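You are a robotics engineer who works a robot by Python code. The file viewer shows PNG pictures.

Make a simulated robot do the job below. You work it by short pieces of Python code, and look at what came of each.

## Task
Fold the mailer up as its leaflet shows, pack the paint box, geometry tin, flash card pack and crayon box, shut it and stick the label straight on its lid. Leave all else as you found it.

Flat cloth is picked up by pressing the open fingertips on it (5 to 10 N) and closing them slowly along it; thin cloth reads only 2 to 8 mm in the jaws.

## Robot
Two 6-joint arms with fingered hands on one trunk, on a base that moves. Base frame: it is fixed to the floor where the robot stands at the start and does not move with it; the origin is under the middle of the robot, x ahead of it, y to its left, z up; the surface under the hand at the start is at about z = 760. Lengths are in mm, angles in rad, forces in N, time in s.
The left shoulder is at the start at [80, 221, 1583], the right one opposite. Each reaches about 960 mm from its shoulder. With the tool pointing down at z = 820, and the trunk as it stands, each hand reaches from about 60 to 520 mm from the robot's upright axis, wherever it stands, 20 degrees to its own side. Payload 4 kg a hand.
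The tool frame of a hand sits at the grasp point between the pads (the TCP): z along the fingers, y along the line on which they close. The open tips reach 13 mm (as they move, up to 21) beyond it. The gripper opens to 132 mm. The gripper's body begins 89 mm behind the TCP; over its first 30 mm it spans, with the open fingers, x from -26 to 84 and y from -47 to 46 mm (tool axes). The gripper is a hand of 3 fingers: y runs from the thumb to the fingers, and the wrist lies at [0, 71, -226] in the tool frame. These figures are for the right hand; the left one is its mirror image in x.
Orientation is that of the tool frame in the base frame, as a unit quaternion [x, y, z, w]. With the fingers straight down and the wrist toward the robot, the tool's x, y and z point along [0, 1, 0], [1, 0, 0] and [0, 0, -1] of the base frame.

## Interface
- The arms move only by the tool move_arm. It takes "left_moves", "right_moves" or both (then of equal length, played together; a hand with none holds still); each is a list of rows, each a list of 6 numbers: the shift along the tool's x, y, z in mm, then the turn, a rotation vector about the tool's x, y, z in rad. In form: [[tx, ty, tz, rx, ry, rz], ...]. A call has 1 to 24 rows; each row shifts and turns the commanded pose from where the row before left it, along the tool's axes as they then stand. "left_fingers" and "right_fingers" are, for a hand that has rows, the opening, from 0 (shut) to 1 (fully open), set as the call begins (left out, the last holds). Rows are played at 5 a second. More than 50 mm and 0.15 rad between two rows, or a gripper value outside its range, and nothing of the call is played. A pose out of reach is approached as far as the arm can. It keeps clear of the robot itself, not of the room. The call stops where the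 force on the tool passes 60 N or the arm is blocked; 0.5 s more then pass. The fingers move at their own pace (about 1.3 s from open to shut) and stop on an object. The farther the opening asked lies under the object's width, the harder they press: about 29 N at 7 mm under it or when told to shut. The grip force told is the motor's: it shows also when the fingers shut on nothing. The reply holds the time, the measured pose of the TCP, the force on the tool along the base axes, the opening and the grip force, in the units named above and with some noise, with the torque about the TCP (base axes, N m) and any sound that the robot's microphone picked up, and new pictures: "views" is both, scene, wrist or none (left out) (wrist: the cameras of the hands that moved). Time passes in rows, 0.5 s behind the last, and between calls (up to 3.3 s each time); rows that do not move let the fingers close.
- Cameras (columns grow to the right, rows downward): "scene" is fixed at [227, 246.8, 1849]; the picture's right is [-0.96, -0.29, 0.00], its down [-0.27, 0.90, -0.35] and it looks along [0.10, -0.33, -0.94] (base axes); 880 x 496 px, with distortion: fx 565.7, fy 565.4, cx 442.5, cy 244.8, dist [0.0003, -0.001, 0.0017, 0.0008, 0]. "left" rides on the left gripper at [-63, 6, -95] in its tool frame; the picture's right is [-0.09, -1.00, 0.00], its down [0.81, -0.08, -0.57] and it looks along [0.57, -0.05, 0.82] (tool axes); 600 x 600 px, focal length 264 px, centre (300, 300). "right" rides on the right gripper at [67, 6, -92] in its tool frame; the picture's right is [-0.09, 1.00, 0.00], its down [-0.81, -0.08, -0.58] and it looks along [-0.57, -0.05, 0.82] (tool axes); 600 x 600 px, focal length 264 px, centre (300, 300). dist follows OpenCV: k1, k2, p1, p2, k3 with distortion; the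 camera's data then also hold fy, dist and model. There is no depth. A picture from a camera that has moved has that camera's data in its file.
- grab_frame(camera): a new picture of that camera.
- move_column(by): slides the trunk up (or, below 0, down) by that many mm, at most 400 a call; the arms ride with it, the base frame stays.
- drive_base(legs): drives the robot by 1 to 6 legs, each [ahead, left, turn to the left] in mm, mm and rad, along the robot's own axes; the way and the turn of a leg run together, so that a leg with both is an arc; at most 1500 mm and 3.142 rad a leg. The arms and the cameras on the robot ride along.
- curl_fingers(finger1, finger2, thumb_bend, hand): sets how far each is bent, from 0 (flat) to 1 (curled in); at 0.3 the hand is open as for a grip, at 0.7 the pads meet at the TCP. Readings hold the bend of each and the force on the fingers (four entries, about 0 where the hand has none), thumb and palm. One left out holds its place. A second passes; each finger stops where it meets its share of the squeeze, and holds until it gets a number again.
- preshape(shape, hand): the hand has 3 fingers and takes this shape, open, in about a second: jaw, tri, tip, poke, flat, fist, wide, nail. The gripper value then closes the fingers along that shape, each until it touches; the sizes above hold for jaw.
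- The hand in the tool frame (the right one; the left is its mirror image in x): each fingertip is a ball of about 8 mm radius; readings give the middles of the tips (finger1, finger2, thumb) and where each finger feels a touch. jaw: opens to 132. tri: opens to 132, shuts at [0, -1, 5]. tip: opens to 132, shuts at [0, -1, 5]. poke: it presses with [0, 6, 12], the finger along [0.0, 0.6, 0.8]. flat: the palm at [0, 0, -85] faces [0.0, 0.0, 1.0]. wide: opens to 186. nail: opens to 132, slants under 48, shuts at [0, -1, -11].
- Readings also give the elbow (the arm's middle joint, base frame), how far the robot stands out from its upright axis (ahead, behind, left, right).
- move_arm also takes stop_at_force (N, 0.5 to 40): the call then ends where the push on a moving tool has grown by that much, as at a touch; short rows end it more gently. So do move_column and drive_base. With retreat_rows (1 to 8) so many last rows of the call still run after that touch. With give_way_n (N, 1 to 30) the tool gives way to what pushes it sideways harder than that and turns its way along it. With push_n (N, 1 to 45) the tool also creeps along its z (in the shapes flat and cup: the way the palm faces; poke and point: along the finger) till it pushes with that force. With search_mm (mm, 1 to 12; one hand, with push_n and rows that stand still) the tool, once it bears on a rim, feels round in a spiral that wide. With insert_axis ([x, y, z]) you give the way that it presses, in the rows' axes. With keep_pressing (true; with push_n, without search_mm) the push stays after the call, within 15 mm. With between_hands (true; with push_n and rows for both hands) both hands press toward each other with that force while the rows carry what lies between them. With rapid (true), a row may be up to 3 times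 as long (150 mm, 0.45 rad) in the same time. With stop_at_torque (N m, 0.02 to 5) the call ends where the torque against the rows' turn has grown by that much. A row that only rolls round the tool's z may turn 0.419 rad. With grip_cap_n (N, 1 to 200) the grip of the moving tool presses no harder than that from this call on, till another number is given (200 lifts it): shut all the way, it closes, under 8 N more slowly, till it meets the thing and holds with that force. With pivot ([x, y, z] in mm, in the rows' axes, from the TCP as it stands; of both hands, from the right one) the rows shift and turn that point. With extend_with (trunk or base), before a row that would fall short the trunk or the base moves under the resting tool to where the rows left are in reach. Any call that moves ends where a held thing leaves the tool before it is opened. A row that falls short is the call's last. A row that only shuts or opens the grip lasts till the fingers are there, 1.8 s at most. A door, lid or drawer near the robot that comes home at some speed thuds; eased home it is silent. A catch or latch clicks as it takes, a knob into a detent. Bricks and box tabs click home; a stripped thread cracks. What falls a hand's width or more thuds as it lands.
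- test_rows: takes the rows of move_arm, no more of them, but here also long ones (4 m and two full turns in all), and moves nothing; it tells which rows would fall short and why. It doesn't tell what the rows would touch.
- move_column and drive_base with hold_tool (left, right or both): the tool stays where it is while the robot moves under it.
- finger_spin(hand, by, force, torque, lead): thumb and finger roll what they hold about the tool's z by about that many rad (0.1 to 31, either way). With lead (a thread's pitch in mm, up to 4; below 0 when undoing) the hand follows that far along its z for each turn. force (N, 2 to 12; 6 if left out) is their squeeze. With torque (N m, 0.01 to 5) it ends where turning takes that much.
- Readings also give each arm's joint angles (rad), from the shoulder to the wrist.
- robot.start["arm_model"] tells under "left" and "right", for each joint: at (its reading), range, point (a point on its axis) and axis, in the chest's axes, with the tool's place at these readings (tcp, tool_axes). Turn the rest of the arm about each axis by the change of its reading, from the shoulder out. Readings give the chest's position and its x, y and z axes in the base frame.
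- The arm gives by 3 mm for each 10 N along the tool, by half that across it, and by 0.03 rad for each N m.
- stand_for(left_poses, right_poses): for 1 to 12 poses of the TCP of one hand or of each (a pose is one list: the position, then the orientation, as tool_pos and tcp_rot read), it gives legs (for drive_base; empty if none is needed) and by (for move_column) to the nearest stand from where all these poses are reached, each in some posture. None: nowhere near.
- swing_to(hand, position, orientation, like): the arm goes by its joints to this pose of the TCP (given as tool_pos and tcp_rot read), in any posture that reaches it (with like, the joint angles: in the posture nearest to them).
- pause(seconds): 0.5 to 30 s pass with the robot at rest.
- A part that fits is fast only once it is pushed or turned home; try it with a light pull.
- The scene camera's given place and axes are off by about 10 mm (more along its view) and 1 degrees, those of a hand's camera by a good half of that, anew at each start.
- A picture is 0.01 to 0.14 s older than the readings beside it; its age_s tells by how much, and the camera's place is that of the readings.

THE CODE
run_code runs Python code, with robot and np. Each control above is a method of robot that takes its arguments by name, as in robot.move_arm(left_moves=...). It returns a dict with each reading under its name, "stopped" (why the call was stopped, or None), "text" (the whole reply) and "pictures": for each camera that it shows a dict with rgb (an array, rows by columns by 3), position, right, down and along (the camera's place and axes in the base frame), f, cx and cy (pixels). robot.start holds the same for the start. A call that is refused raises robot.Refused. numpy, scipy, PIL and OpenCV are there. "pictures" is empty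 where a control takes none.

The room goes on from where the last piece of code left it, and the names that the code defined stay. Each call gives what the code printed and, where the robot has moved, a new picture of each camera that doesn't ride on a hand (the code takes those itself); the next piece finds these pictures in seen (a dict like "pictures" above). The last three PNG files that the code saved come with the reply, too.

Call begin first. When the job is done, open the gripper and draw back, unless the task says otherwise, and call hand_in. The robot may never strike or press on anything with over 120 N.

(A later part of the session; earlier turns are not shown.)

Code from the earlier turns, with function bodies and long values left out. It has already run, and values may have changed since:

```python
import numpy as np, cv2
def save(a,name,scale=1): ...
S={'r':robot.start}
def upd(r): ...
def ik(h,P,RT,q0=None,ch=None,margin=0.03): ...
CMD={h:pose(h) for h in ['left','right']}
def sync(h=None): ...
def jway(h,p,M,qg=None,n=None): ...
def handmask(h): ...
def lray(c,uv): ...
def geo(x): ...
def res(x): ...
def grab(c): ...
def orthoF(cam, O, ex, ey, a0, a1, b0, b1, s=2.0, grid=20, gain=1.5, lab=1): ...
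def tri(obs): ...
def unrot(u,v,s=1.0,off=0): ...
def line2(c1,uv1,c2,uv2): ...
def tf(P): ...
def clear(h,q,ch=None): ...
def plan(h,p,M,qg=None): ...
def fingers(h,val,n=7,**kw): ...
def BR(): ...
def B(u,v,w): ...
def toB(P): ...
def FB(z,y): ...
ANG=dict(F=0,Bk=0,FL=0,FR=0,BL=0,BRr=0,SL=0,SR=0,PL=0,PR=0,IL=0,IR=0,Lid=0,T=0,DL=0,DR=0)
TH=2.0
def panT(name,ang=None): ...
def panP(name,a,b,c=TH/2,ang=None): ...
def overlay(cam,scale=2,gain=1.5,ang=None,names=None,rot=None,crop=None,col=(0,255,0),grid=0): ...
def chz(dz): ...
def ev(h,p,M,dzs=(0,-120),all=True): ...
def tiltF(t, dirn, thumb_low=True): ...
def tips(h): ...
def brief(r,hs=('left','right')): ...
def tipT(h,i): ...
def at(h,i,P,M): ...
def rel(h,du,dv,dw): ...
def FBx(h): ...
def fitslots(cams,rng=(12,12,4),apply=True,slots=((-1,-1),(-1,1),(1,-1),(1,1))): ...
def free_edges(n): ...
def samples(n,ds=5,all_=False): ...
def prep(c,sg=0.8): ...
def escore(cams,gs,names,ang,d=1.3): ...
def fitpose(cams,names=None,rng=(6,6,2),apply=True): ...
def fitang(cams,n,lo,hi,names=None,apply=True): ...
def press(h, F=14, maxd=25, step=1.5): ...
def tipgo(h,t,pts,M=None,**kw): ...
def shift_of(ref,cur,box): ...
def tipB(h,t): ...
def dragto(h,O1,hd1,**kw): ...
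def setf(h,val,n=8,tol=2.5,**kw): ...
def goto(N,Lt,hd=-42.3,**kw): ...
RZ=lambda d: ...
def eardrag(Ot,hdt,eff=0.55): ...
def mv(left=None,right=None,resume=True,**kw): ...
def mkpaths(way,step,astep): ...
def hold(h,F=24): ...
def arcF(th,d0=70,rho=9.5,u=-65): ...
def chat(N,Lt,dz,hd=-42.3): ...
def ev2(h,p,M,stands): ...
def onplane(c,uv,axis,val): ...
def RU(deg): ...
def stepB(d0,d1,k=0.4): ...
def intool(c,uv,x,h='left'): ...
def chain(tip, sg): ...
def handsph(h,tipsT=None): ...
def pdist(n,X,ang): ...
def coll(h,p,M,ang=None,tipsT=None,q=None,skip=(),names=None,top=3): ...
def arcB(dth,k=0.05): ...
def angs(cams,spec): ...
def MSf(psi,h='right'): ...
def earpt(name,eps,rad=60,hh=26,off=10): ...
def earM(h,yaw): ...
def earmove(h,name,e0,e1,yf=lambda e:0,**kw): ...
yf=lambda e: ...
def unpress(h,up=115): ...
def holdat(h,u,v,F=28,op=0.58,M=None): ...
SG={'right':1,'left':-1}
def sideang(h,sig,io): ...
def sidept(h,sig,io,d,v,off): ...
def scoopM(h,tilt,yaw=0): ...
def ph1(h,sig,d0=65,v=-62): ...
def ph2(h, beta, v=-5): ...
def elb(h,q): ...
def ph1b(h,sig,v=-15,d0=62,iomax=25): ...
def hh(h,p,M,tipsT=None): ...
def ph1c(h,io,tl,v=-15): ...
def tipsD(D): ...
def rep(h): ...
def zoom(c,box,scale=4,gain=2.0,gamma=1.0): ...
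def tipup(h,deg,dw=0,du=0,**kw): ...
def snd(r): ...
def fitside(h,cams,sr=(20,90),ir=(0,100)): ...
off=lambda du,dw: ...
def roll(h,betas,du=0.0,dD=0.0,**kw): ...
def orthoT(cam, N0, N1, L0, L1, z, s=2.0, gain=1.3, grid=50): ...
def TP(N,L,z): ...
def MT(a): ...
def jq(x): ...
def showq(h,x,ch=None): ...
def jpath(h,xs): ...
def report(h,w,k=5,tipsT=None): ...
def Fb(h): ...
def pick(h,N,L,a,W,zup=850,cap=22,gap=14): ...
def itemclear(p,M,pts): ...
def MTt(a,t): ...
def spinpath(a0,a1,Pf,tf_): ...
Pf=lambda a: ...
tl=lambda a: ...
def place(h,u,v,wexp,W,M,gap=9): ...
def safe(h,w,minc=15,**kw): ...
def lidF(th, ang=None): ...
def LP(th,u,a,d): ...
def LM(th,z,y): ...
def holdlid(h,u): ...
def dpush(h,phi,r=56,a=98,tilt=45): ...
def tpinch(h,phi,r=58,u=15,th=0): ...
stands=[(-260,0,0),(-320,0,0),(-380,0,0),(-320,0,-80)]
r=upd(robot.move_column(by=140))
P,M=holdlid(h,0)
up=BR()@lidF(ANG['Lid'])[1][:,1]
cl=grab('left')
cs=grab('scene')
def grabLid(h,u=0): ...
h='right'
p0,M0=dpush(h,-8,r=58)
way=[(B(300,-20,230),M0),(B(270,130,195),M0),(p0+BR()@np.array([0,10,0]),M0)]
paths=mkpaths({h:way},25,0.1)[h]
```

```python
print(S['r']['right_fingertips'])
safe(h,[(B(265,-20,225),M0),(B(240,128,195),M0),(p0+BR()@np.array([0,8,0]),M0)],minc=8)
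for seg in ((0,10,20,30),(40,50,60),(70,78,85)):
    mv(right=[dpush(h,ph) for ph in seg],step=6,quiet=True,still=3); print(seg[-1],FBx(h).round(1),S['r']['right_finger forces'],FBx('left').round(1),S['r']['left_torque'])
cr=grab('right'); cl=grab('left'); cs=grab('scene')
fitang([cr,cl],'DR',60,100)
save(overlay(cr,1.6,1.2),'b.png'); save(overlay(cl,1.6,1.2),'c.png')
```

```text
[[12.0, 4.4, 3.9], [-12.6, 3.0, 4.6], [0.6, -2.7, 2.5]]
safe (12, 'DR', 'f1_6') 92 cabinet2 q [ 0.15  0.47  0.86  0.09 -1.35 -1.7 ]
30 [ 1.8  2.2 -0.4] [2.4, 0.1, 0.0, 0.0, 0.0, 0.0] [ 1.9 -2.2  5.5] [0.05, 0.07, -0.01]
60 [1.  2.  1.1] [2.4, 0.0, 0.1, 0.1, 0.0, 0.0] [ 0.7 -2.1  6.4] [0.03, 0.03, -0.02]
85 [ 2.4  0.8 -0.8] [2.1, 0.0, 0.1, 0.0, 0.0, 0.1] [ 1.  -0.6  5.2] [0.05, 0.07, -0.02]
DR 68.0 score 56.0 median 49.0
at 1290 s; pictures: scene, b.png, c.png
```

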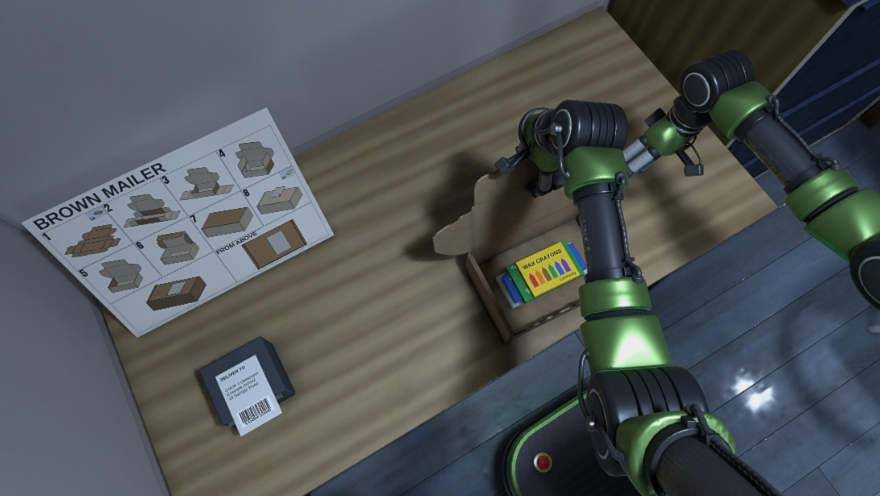

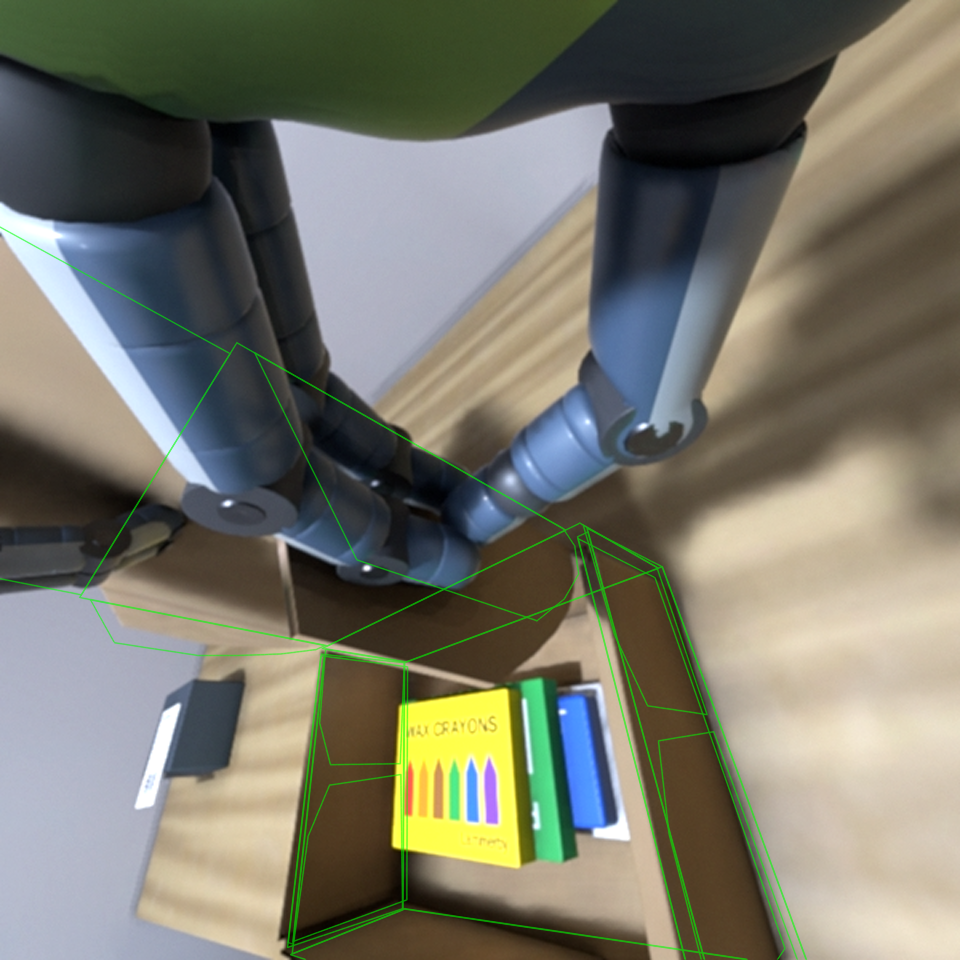

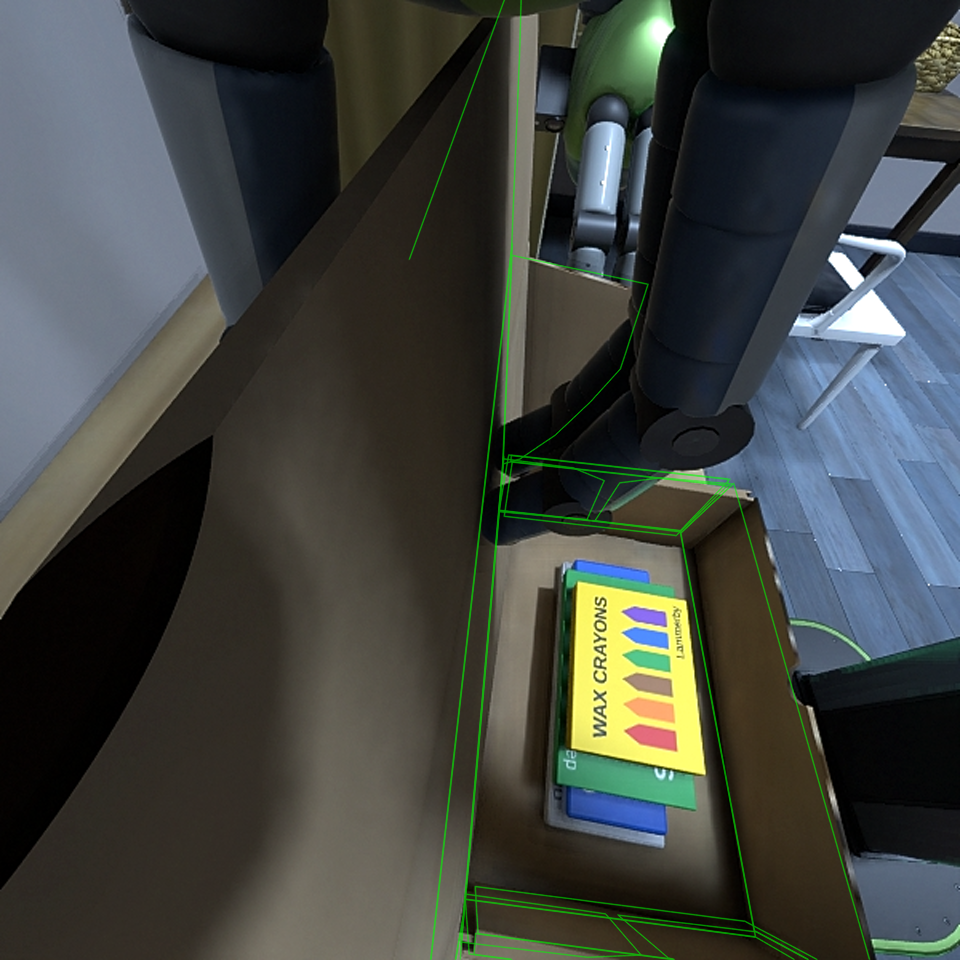

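```python
def fitall(cams,names,rng=(12,12,5)):
    fitpose(cams,names=names,rng=rng)
fitall([cs,cr],['base','SL','SR','F','DL'])
fitang([cr,cl],'DR',60,105)
a1=overlay(cr,1.2,1.2)
mv(right=[rel(h,15,2,0),rel(h,50,0,0),B(265,20,215)],step=10,quiet=True,still=2)
cr=grab('right'); cl=grab('left'); cs=grab('scene')
fitall([cs,cr],['base','SL','SR','F','DL'],(3,3,1)); fitang([cr],'DR',30,90)
save(np.hstack([a1,overlay(cr,1.2,1.2)]),'b.png'); rep('left')
```

```text
pose fit [-6.68 -1.24 -3.51] [ 137.1 -120.5  759. ] -47.61
DR 75.5 score 69.2 median 44.4
pose fit [ 1.87 -4.25 -0.62] [ 132.9 -118.7  759. ] -48.23
DR 48.0 score 35.8 median 21.5
tips [array([-13.9,  96.6, 233.9]), array([ 10.1,  97. , 234.2]), array([ -3. , 109.7, 235.6])] F [ 0.5 -0.5  4.5] [13.9, 12.7, 0.0, 0.0, 25.6, 0.0] op 0.1 | other [ 0.6  0.7 -0.2]
at 1297 s; pictures: scene, b.png
```

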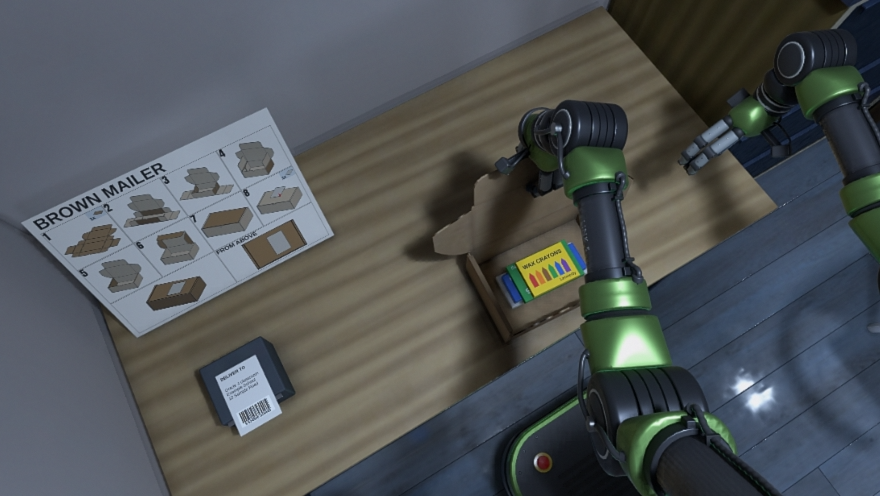

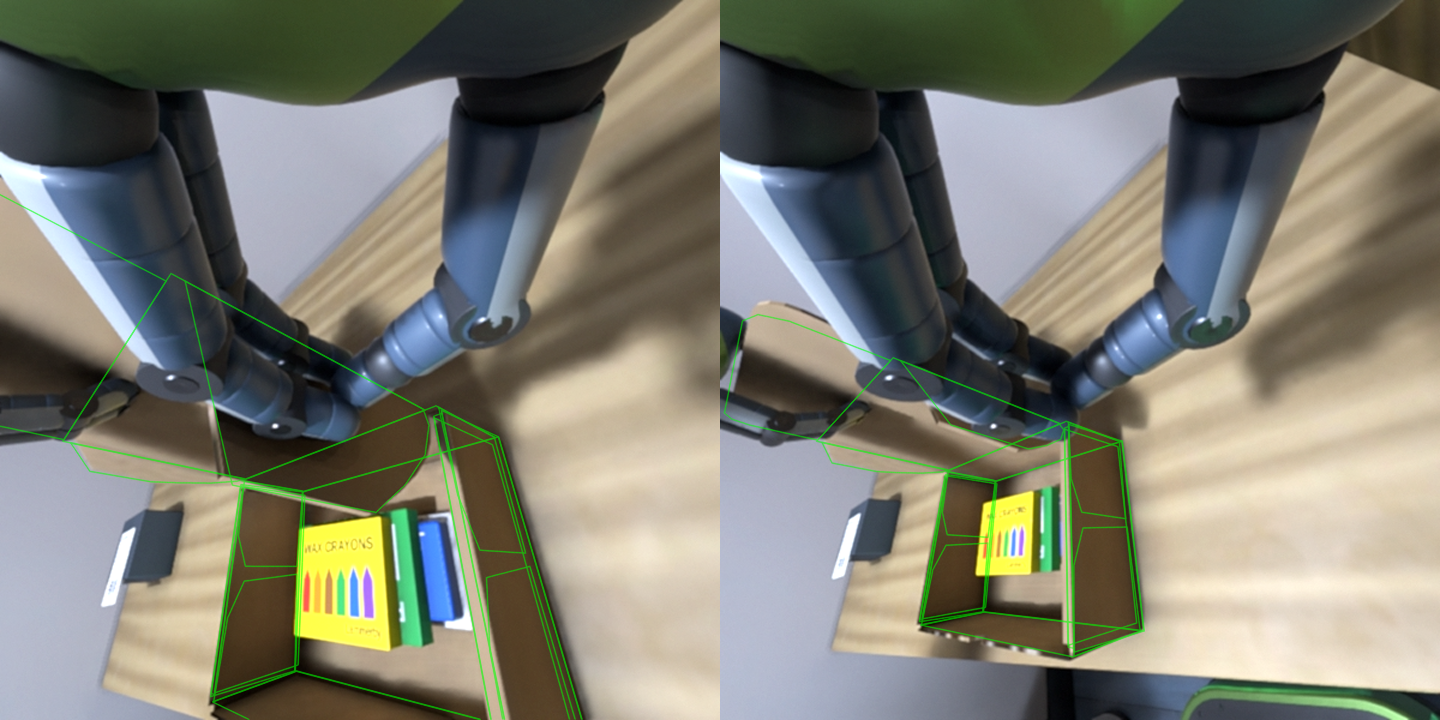

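```python
ANG['Lid']=-2.5
safe(h,[dpush(h,35)[0]+BR()@np.array([25,0,10.]),dpush(h,40)],minc=-3)
for seg in ((50,60,70),(78,85,92)):
    mv(right=[dpush(h,ph) for ph in seg],step=6,quiet=True,still=3); print(seg[-1],FBx(h).round(1),S['r']['right_finger forces'],FBx('left').round(1))
cr=grab('right'); cs=grab('scene')
fitall([cs,cr],['base','SL','SR','F','DL'],(6,6,3)); fitang([cr],'DR',60,105)
a1=overlay(cr,1.2,1.2)
mv(right=[rel(h,15,2,0),rel(h,50,0,0),B(250,-30,225)],step=10,quiet=True,still=2)
cr=grab('right'); cs=grab('scene')
fitall([cs,cr],['base','SL','SR','F','DL'],(3,3,1)); fitang([cr],'DR',30,90)
save(np.hstack([a1,overlay(cr,1.2,1.2)]),'b.png'); rep('left')
```

```text
safe (9, 'DR', 'f1_6') 106 cabinet2 q [ 0.15  0.2   1.29  0.09 -1.49 -1.62]
70 [ 0.5  0.6 -0.2] [0.7, 0.0, 0.0, 0.0, 0.0, 0.1] [ 0.9 -0.2  5.1]
92 [ 0.6  0.4 -0.6] [1.4, 0.1, 0.1, 0.0, 0.0, 0.0] [ 0.9 -0.5  4.7]
pose fit [-1.1   4.22  1.35] [ 136.5 -121.1  759. ] -46.88
DR 79.0 score 32.3 median 25.0
pose fit [-0.52 -4.49 -1.28] [ 133.8 -117.4  759. ] -48.15
DR 48.5 score 36.7 median 27.5
tips [array([-12.3,  96.8, 233.8]), array([ 11.8,  97.5, 234.8]), array([ -0.6, 110.7, 233.8])] F [ 0.6 -0.1  4.6] [13.5, 13.3, 0.0, 0.0, 25.8, 0.0] op 0.1 | other [-0.   0.6  0. ]
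at 1313 s; pictures: scene, b.png
```

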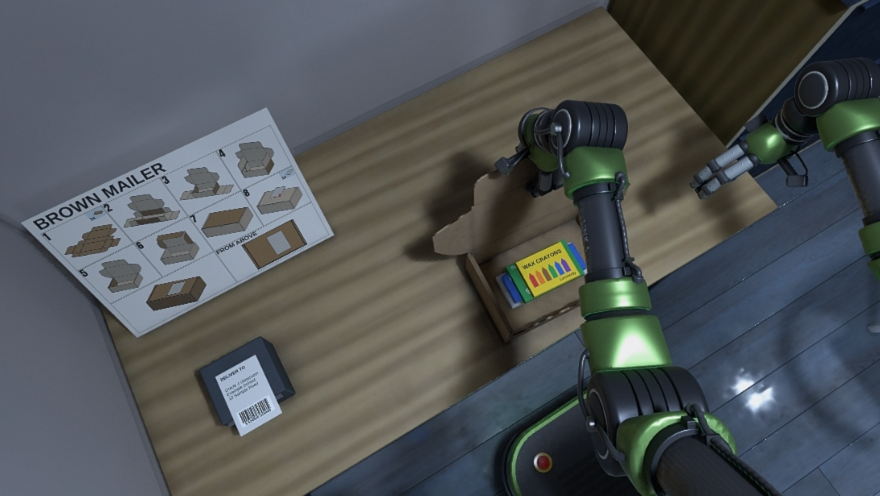

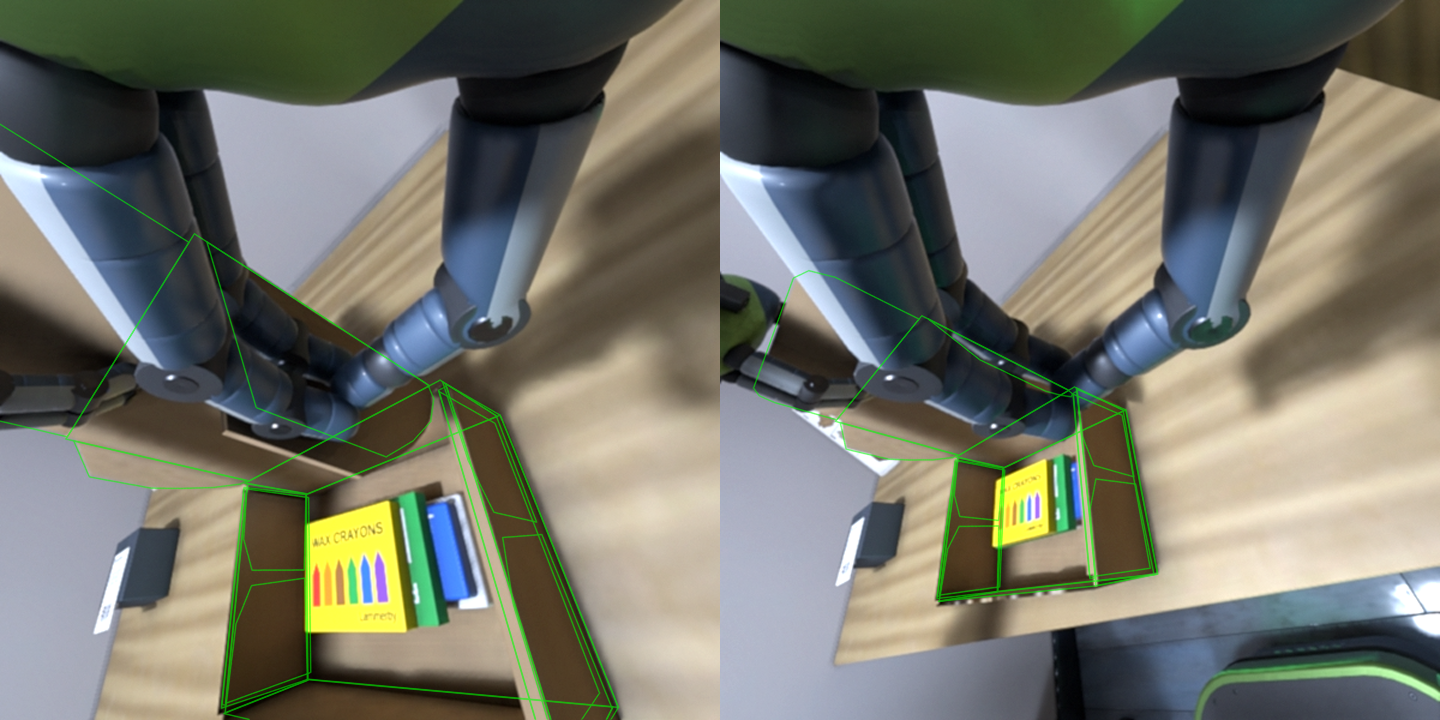

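```python
def relLid(h):
    mv(**{h:[rel(h,0,0,3)]},quiet=True,still=2,rs=False)
    setf(h,0.3,n=5); sync(h); up=BR()@lidF(ANG['Lid'])[1][:,1]
    mv(**{h:[CMD[h][0]+up*112]},step=20,quiet=True)
relLid('left')
h='left'; M0=scoopM(h,45,0)
safe(h,[(B(-120,20,365),MT(-160)),(B(-265,-20,240),M0)],lf=0.0,grip_cap_n=10,still=2,minc=10)
cs=grab('scene'); cl=grab('left'); cr=grab('right')
ANG['DR']=62
fitpose([cs],names=['base','SL','SR','F','DL','T'],rng=(6,6,2)); fitang([cs],'Lid',-8,8,names=['Lid','T','DL']); fitang([cs,cl],'DR',40,95)
save(overlay(cs,4,1.5,crop=(420,80,700,360)),'a.png'); save(overlay(cl,1.6,1.2),'c.png')
```

```text
fingers left 38.9 0.1 [0.1, 0.0, 0.0, 0.0, 0.0, 0.0]
safe (22, 'T', 'th_9') 264 table4 q [ 0.37  0.17  1.49  0.08 -1.7  -2.03]
pose fit [-0.36  3.64  0.84] [ 136.5 -119.9  759. ] -47.31
Lid -3.0 score 91.1 median 40.5
DR 68.0 score 72.4 median 50.5
at 1328 s; pictures: scene, a.png, c.png
```

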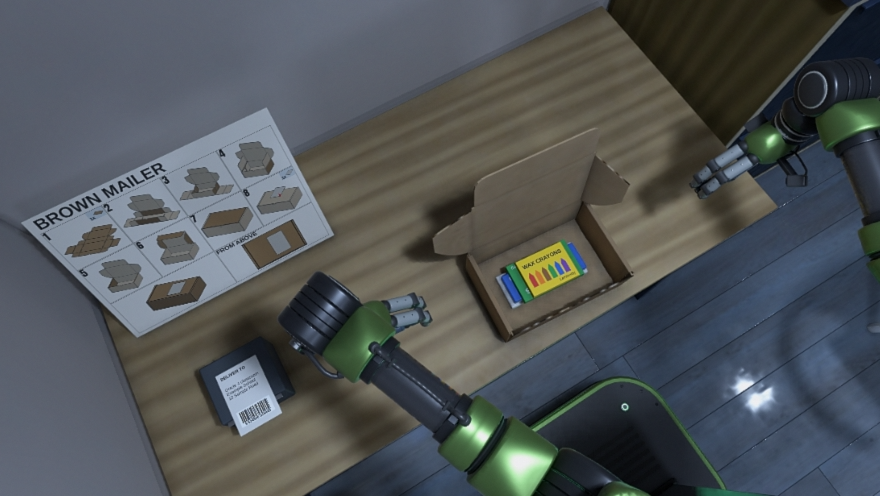

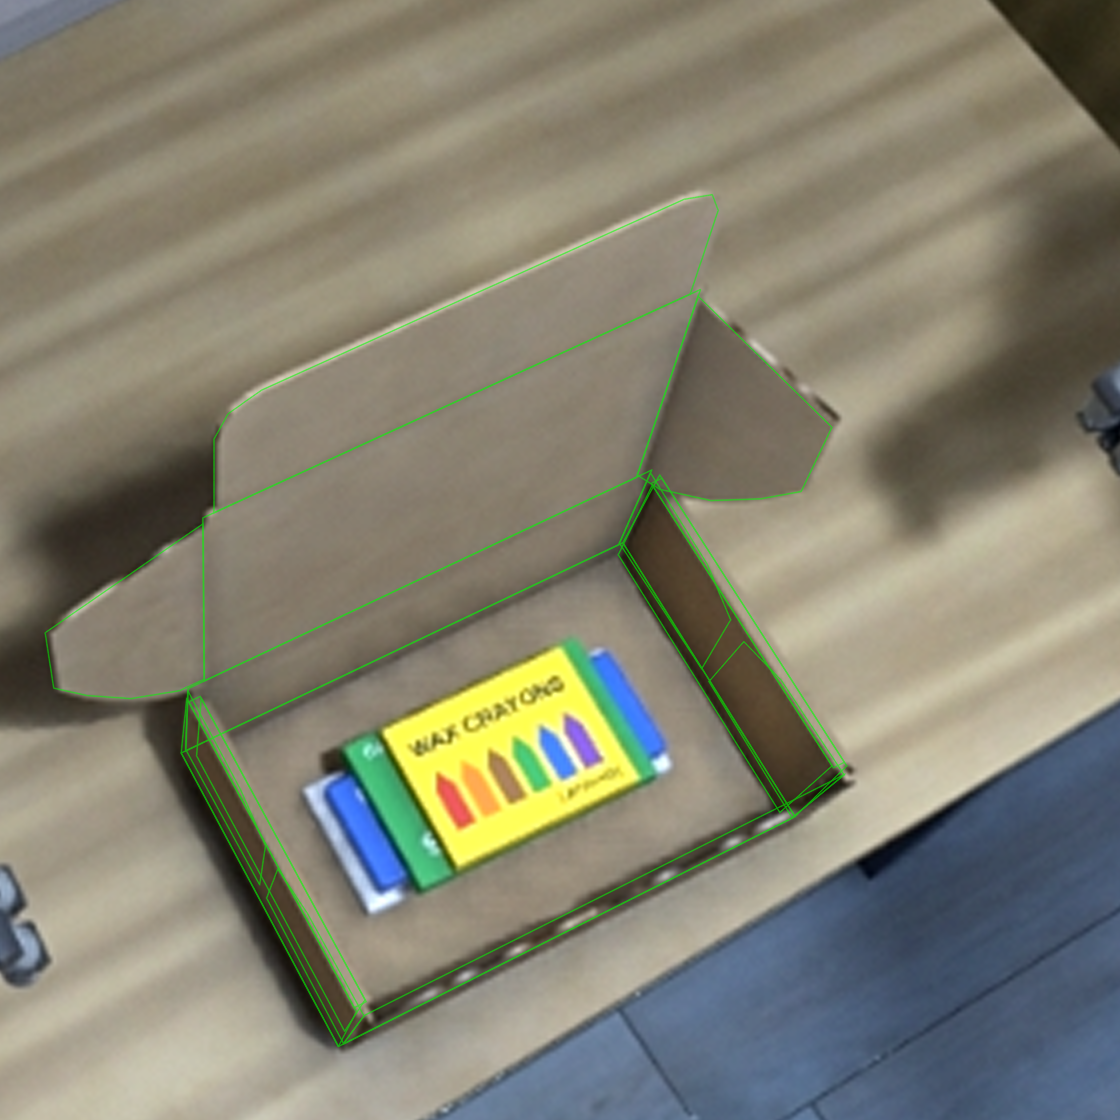

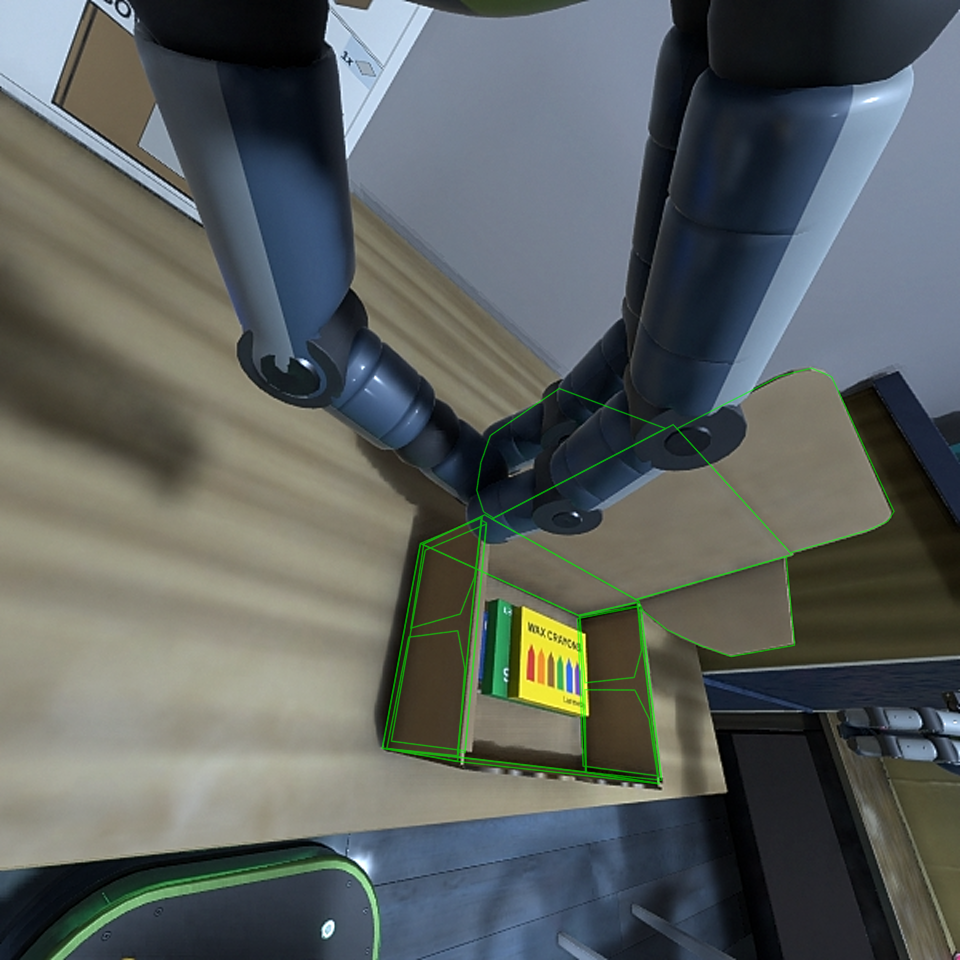

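```python
h='right'; P=LP(ANG['Lid'],-5,157,0); M=LM(ANG['Lid'],[0,-1,0],[0,0,1]); up=BR()@lidF(ANG['Lid'])[1][:,1]
safe(h,[(B(220,-40,310),MT(120)),(B(60,20,365),MT(165)),(P+up*112,M)],rf=0.36,still=2,minc=12)
grabLid('right',-5)
for k in range(3):
    if FBx(h)[2]>9: break
    mv(right=[rel(h,0,0,-1.0)],quiet=True,still=3,rs=False)
h='left'; p0,M0=dpush(h,-8,r=58)
safe(h,[(B(-262,-20,225),M0),(B(-240,132,195),M0),(p0+BR()@np.array([0,8,0]),M0)],minc=8)
print([hh(h,*dpush(h,ph)) for ph in (0,45,90)])
for seg in ((0,10,20,30),(40,50,60),(70,78,85)):
    mv(left=[dpush(h,ph) for ph in seg],step=6,quiet=True,still=3); print(seg[-1],FBx(h).round(1),S['r']['left_finger forces'],FBx('right').round(1))
cl=grab('left'); cs=grab('scene'); cr=grab('right')
fitpose([cs,cl],names=['base','SL','SR','F','DR'],rng=(9,9,4)); fitang([cl,cr],'DL',60,105)
save(overlay(cl,1.6,1.3),'c.png'); save(overlay(cr,1.6,1.3),'b.png')
```

```text
safe (20, 'T', 'f2_9') 148 cabinet2 q [-0.45  0.41  1.55 -0.3  -1.43 -2.64]
[ 0.4 -0.2  0. ] [0.0, 0.1, 0.1, 0.0, 0.0, 0.0]
fingers right 0.0 25.1 [12.7, 10.5, 0.0, 0.1, 22.9, 0.1]
tips [array([  8.1,  90.7, 237.6]), array([-15.5,  90. , 237.7]), array([ -3. , 105.2, 237.6])] F [ 0.5 -0.7  0.1] [12.7, 10.5, 0.0, 0.1, 22.9, 0.1] op 0.0 | other [-0.4 -0.4 -0.2]
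tips [array([  6.8,  94.1, 236.1]), array([-16.8,  93.4, 236.2]), array([ -4.4, 108.6, 236.1])] F [0.3 1.6 5.3] [14.4, 11.0, 0.0, 0.0, 25.0, 0.0] op 0.2 | other [ 0.6 -0.5 -0.7]
safe (14, 'DL', 'f1_6') 166 leaflet4 q [ 0.11  0.64  0.57  0.09 -1.23 -1.8 ]
[(145, 'f1_4', 'f2_9'), (133, 'f2_4', 'f2_8'), (98, 'f2_4', 'f2_6')]
30 [0.1 2.1 0. ] [2.5, 0.1, 0.1, 0.0, 0.1, 0.1] [-0.3 -2.1 11.3]
60 [-1.9  1.3 -0.7] [2.3, 0.0, 0.0, 0.0, 0.1, 0.0] [-0.  -0.9 10.2]
85 [-1.6  1.1  0.1] [1.9, 0.0, 0.0, 0.1, 0.0, 0.0] [-0.2 -0.1 10.6]
pose fit [-0.51  3.22 -0.52] [ 139.1 -121.9  759. ] -47.83
DL 87.0 score 56.3 median 46.7
at 1362 s; pictures: scene, c.png, b.png
```

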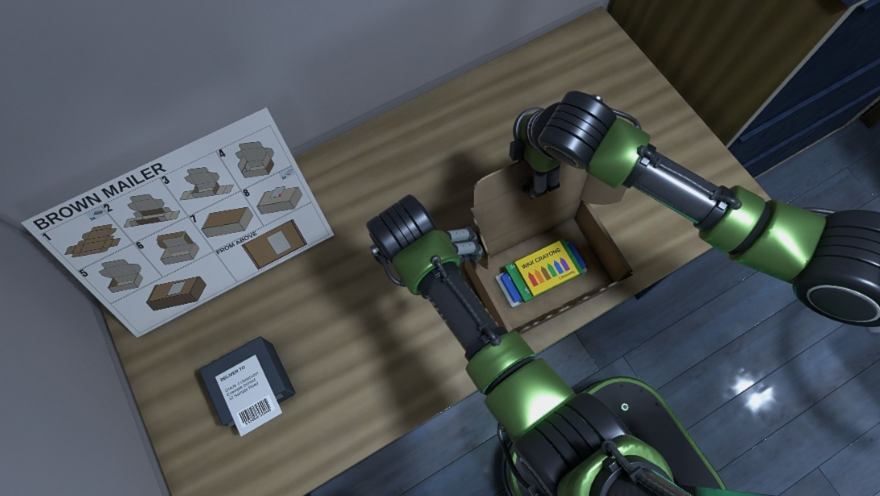

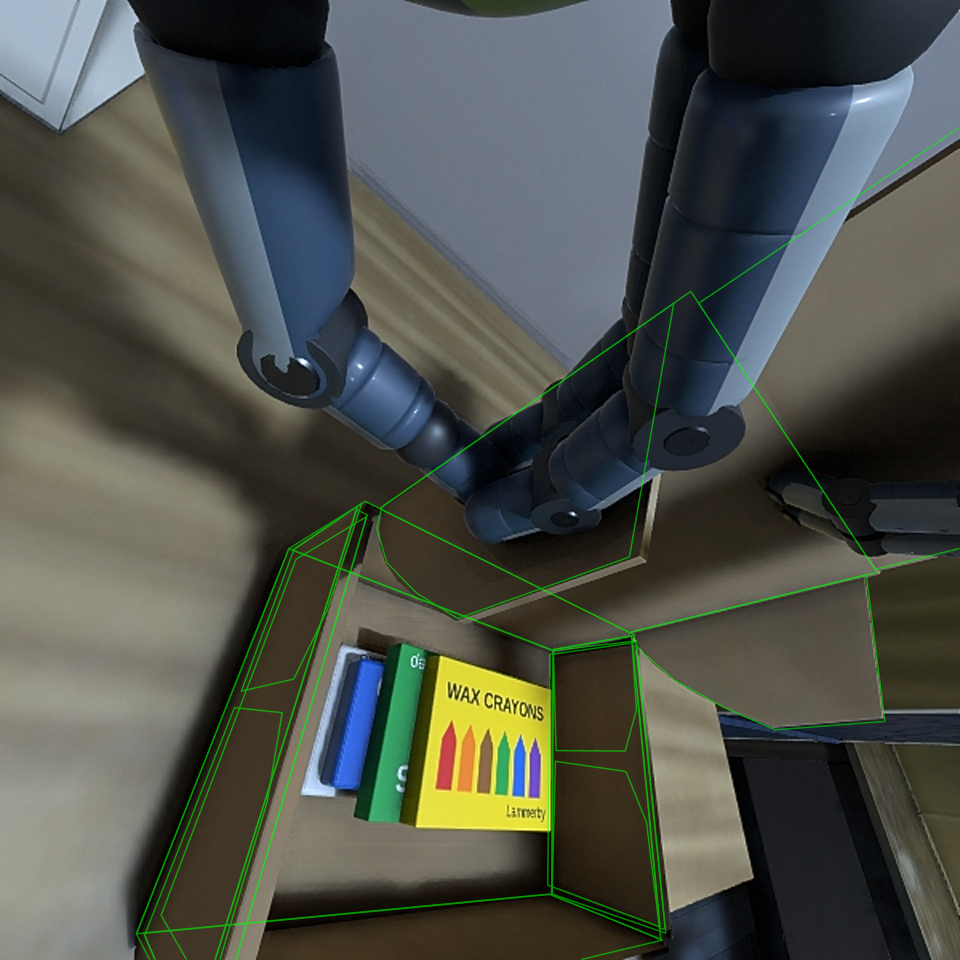

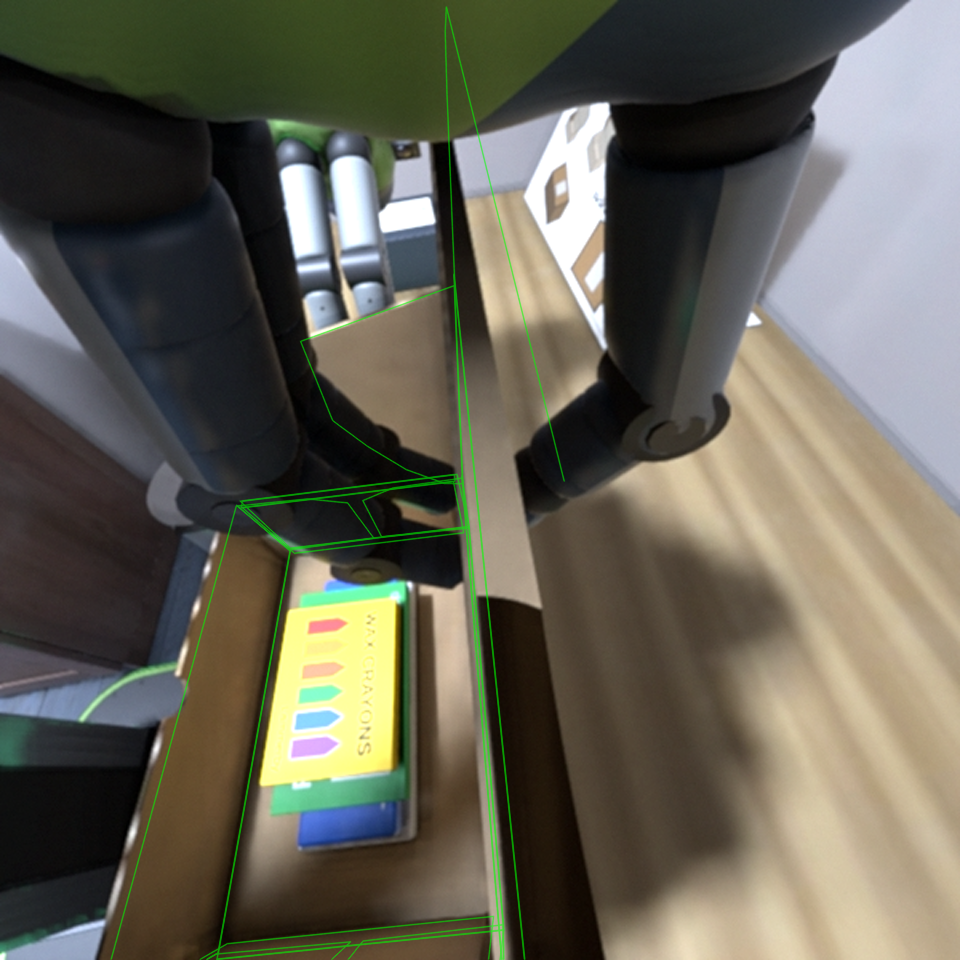

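```python
mv(left=[rel('left',-15,2,0),rel('left',-50,0,0),B(-265,-20,215)],step=10,quiet=True,still=1)
relLid('right')
safe('right',[(B(100,10,365),MT(160)),(B(240,-50,320),MT(110))],minc=10,still=2)
cs=grab('scene'); cl=grab('left'); cr=grab('right'); ANG['DL']=66
fitpose([cs],names=['base','SL','SR','F','DL','DR','T'],rng=(6,6,2)); fitang([cs,cl],'Lid',-8,8,names=['Lid','T','DR']); fitang([cs,cr],'DL',40,95); fitang([cs,cl],'DR',40,95)
save(overlay(cs,4,1.5,crop=(420,80,700,360)),'a.png')
stands=[(-330,20,0),(-360,20,0),(-390,20,0)]
def tpinch(h,phi,r=62,u=10,th=None,t0=30):
    th=ANG['Lid'] if th is None else th
    f=np.radians(phi); t=np.radians(t0+0.57*phi)
    P=LP(th,SG[h]*u,158+r*np.cos(f),r*np.sin(f)); M=LM(th,[0,-np.cos(t),-np.sin(t)],[0,np.sin(t),-np.cos(t)])
    return at(h,np.array([0,0,4.0]),P,M)
for ph in (0,50,100): ev2('right',*tpinch('right',ph),stands)
p_,M_=tpinch('right',0); ev2('right',p_-M_[:,2]*45,M_,stands)
```

```text
fingers right 39.5 0.0 [0.0, 0.0, 0.0, 0.0, 0.0, 0.1]
safe (20, 'T', 'th_9') 225 cabinet7 q [-0.18 -0.15  2.13 -0.7  -1.78 -1.96]
pose fit [ 0.95 -0.83 -0.11] [ 137.8 -122.   759. ] -47.94
Lid -3.0 score 192.0 median 75.3
DL 54.5 score 51.9 median 35.6
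DR 67.0 score 72.1 median 54.0
right [ 10. 105. 308.] (-330, 20, 0) []
right [ 10. 105. 308.] (-360, 20, 0) [([-0.33, 0.55, 1.18, 0.12, -1.97, 0.46], 314, [294.0, -147.0])]
right [ 10. 105. 308.] (-390, 20, 0) [([-0.32, 0.65, 1.01, 0.11, -1.91, 0.44], 314, [321.0, -142.0])]
right [ 10.  54. 289.] (-330, 20, 0) [([-0.52, 0.07, 1.69, -0.13, -1.57, 0.61], 301, [132.0, -190.0])]
right [ 10.  54. 289.] (-360, 20, 0) [([-0.49, 0.14, 1.61, -0.12, -1.55, 0.57], 301, [156.0, -180.0])]
right [ 10.  54. 289.] (-390, 20, 0) [([-0.46, 0.21, 1.51, -0.12, -1.53, 0.55], 301, [181.0, -171.0])]
right [ 10.  35. 238.] (-330, 20, 0) [([-0.69, -0.08, 1.45, -0.63, -0.91, 1.06], 200, [83.0, -217.0])]
right [ 10.  35. 238.] (-360, 20, 0) [([-0.63, -0.02, 1.38, -0.61, -0.88, 1.01], 200, [103.0, -203.0])]
right [ 10.  35. 238.] (-390, 20, 0) [([-0.59, 0.05, 1.3, -0.59, -0.84, 0.97], 200, [125.0, -190.0])]
right [ 10.  86. 348.] (-330, 20, 0) []
right [ 10.  86. 348.] (-360, 20, 0) []
right [ 10.  86. 348.] (-390, 20, 0) []
at 1375 s; pictures: scene, a.png
```

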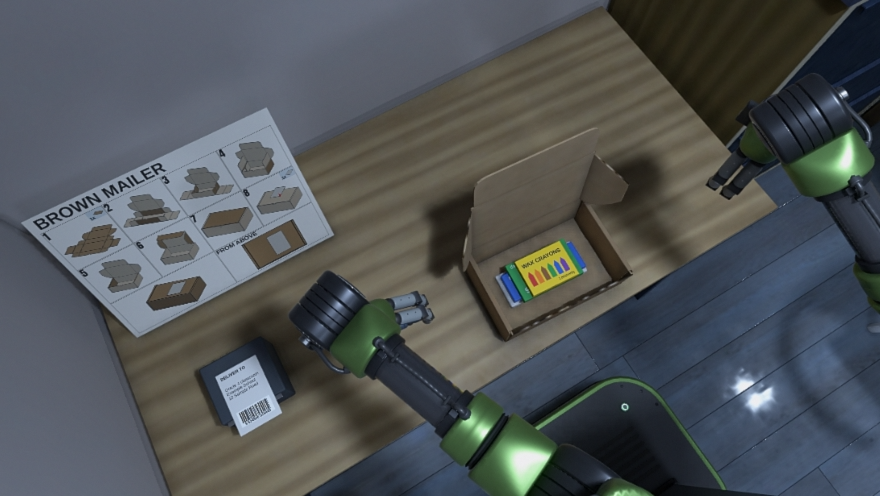

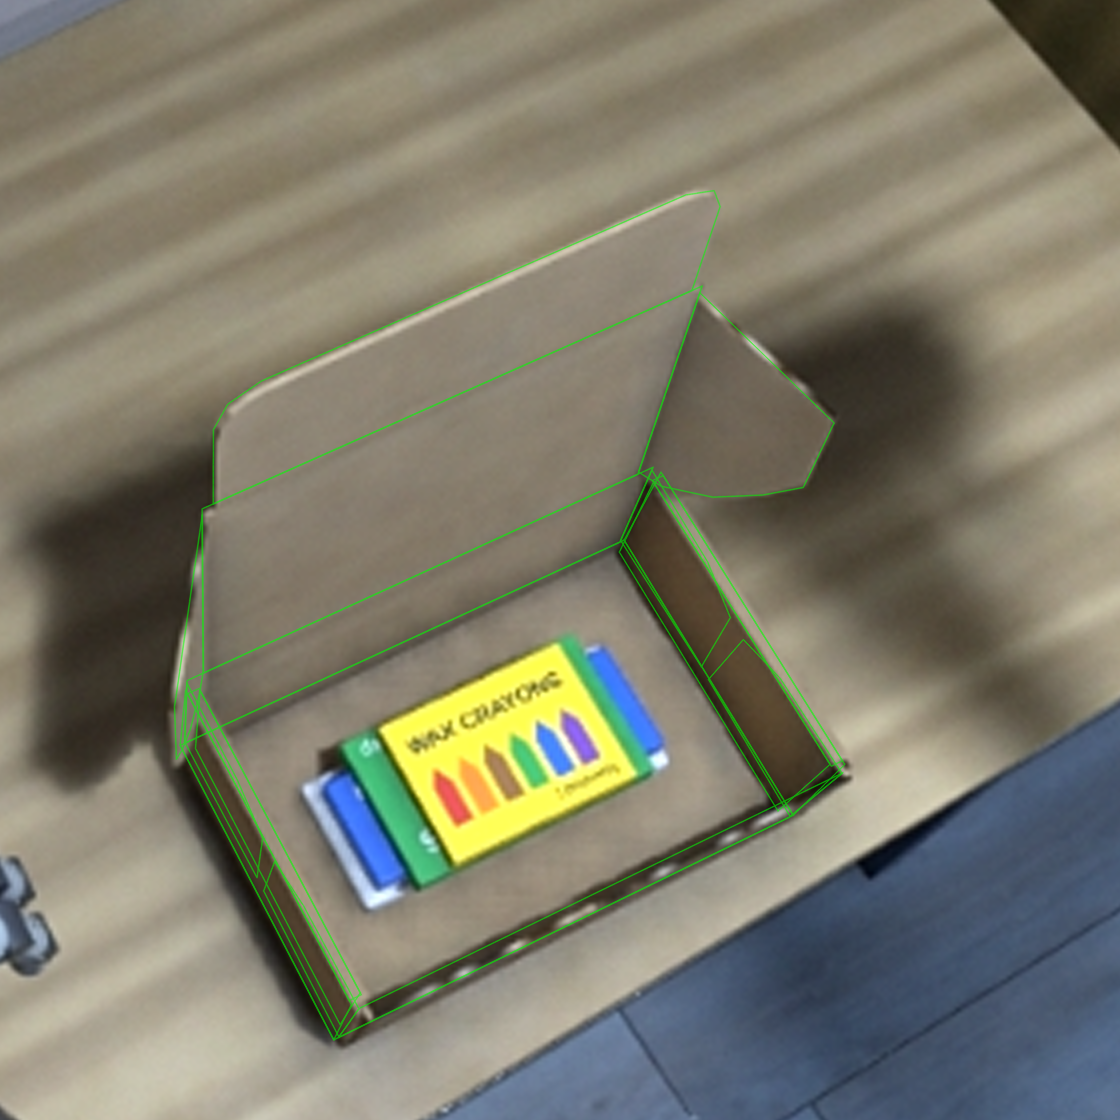

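```python
def tpinch(h,phi,r=62,u=10,th=None):
    th=ANG['Lid'] if th is None else th
    f=np.radians(phi); t=np.radians(np.interp(phi,[0,20,50,100],[45,48,60,85]))
    P=LP(th,SG[h]*u,158+r*np.cos(f),r*np.sin(f)); M=LM(th,[0,-np.cos(t),-np.sin(t)],[0,np.sin(t),-np.cos(t)])
    return at(h,np.array([0,0,4.0]),P,M)
stands=[(-340,30,0),(-370,30,0)]
p_,M_=tpinch('right',0)
for d in (70,35,0): ev2('right',p_-M_[:,2]*d,M_,stands); print(coll('right',p_-M_[:,2]*d,M_,tipsT=tipsD(77)))
for ph in (20,50,100): ev2('right',*tpinch('right',ph),stands); print(coll('right',*tpinch('right',ph),dict(ANG,T=ph),tipsT=tipsD(16),skip=('th_9','f1_9','f2_9')))
```

```text
right [ 10.  60. 361.] (-340, 30, 0) []
right [ 10.  60. 361.] (-370, 30, 0) [([-0.4, 0.32, 1.65, 0.0, -1.98, 0.5], 369, [219.0, -162.0])]
[(55, 'T', 'f1_9'), (105, 'Lid', 'th_9'), (150, 'DR', 'th_9')]
right [ 10.  82. 334.] (-340, 30, 0) [([-0.4, 0.28, 1.63, 0.0, -1.92, 0.5], 347, [207.0, -167.0])]
right [ 10.  82. 334.] (-370, 30, 0) [([-0.38, 0.35, 1.52, 0.0, -1.88, 0.47], 347, [232.0, -161.0])]
[(27, 'T', 'f1_9'), (70, 'Lid', 'th_9'), (126, 'DR', 'th_9')]
right [ 10. 104. 307.] (-340, 30, 0) [([-0.38, 0.32, 1.49, 0.0, -1.82, 0.48], 325, [221.0, -165.0])]
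right [ 10. 104. 307.] (-370, 30, 0) [([-0.36, 0.4, 1.37, 0.0, -1.78, 0.45], 325, [247.0, -158.0])]
[(18, 'T', 'th_9'), (35, 'Lid', 'th_9'), (108, 'DR', 'th_9')]
right [ 10.  83. 305.] (-340, 30, 0) [([-0.41, 0.24, 1.58, -0.02, -1.79, 0.5], 332, [193.0, -171.0])]
right [ 10.  83. 305.] (-370, 30, 0) [([-0.39, 0.31, 1.48, -0.02, -1.76, 0.48], 332, [219.0, -164.0])]
[(-1, 'T', 'f2_8'), (56, 'Lid', 'th_8'), (115, 'DR', 'f2_8')]
right [ 10.  54. 289.] (-340, 30, 0) [([-0.49, 0.07, 1.68, -0.14, -1.54, 0.58], 299, [133.0, -192.0])]
right [ 10.  54. 289.] (-370, 30, 0) [([-0.46, 0.14, 1.6, -0.13, -1.52, 0.55], 299, [157.0, -182.0])]
[(3, 'T', 'f1_8'), (60, 'Lid', 'th_8'), (113, 'DR', 'f2_8')]
right [ 10.  35. 238.] (-340, 30, 0) [([-0.64, -0.08, 1.46, -0.56, -0.92, 0.97], 204, [85.0, -216.0])]
right [ 10.  35. 238.] (-370, 30, 0) [([-0.59, -0.01, 1.39, -0.54, -0.89, 0.93], 204, [106.0, -202.0])]
[(3, 'T', 'th_8'), (58, 'Lid', 'f1_8'), (105, 'DR', 'f2_8')]
at 1375 s; pictures: none, as the robot has not moved
```

```python
goto(-370,30)
h='right'; p_,M_=tpinch(h,0); pre=p_-M_[:,2]*65
q,e,a=ik(h,pre,M_,[-0.4,0.32,0,1.65,0,-1.95,0.5]); wr=jway(h,pre,M_,q)
safe(h,wr,minc=30,step=30,rf=0.45)
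safe(h,[(p_,M_)],minc=8,step=10,still=2)
cs=grab('scene'); cl=grab('left'); cr=grab('right')
save(overlay(cr,1.6,1.2),'b.png'); save(overlay(cl,1.6,1.2),'c.png'); rep(h)
```

```text
l B [-283.4  -84.8  213.5] err [0. 0. 0.] F [0.8 0.  0.9] open 0.1 ff [0.0, 0.0, 0.0, 0.0, 0.0, 0.0] q [ 0.35  0.18  1.4   0.08 -1.62 -2.01]
r B [ 220.3 -113.7  321.4] err [0. 0. 0.] F [-0.1 -0.1  0.4] open 39.5 ff [0.0, 0.1, 0.0, 0.1, 0.0, 0.0] q [-0.18 -0.15  2.13 -0.7  -1.78 -1.97]
[-252.9, 264.2, -0.738] [-365.   25.]
safe (45, 'T', 'f2_9') 280 cabinet7 q [-0.41  0.31  1.67  0.   -1.98  0.51]
safe (18, 'T', 'f2_9') 325 backwall6 q [-0.36  0.39  1.41  0.   -1.8   0.47]
tips [array([ -0.8, 135. , 325.4]), array([ 23.3, 135.4, 324.8]), array([ 12. ,  76.6, 278.3])] F [-0.3 -0.4  0.1] [0.1, 0.0, 0.0, 0.1, 0.0, 0.0] op 58.6 | other [-0.2 -1.1 -0.2]
at 1385 s; pictures: scene, b.png, c.png
```

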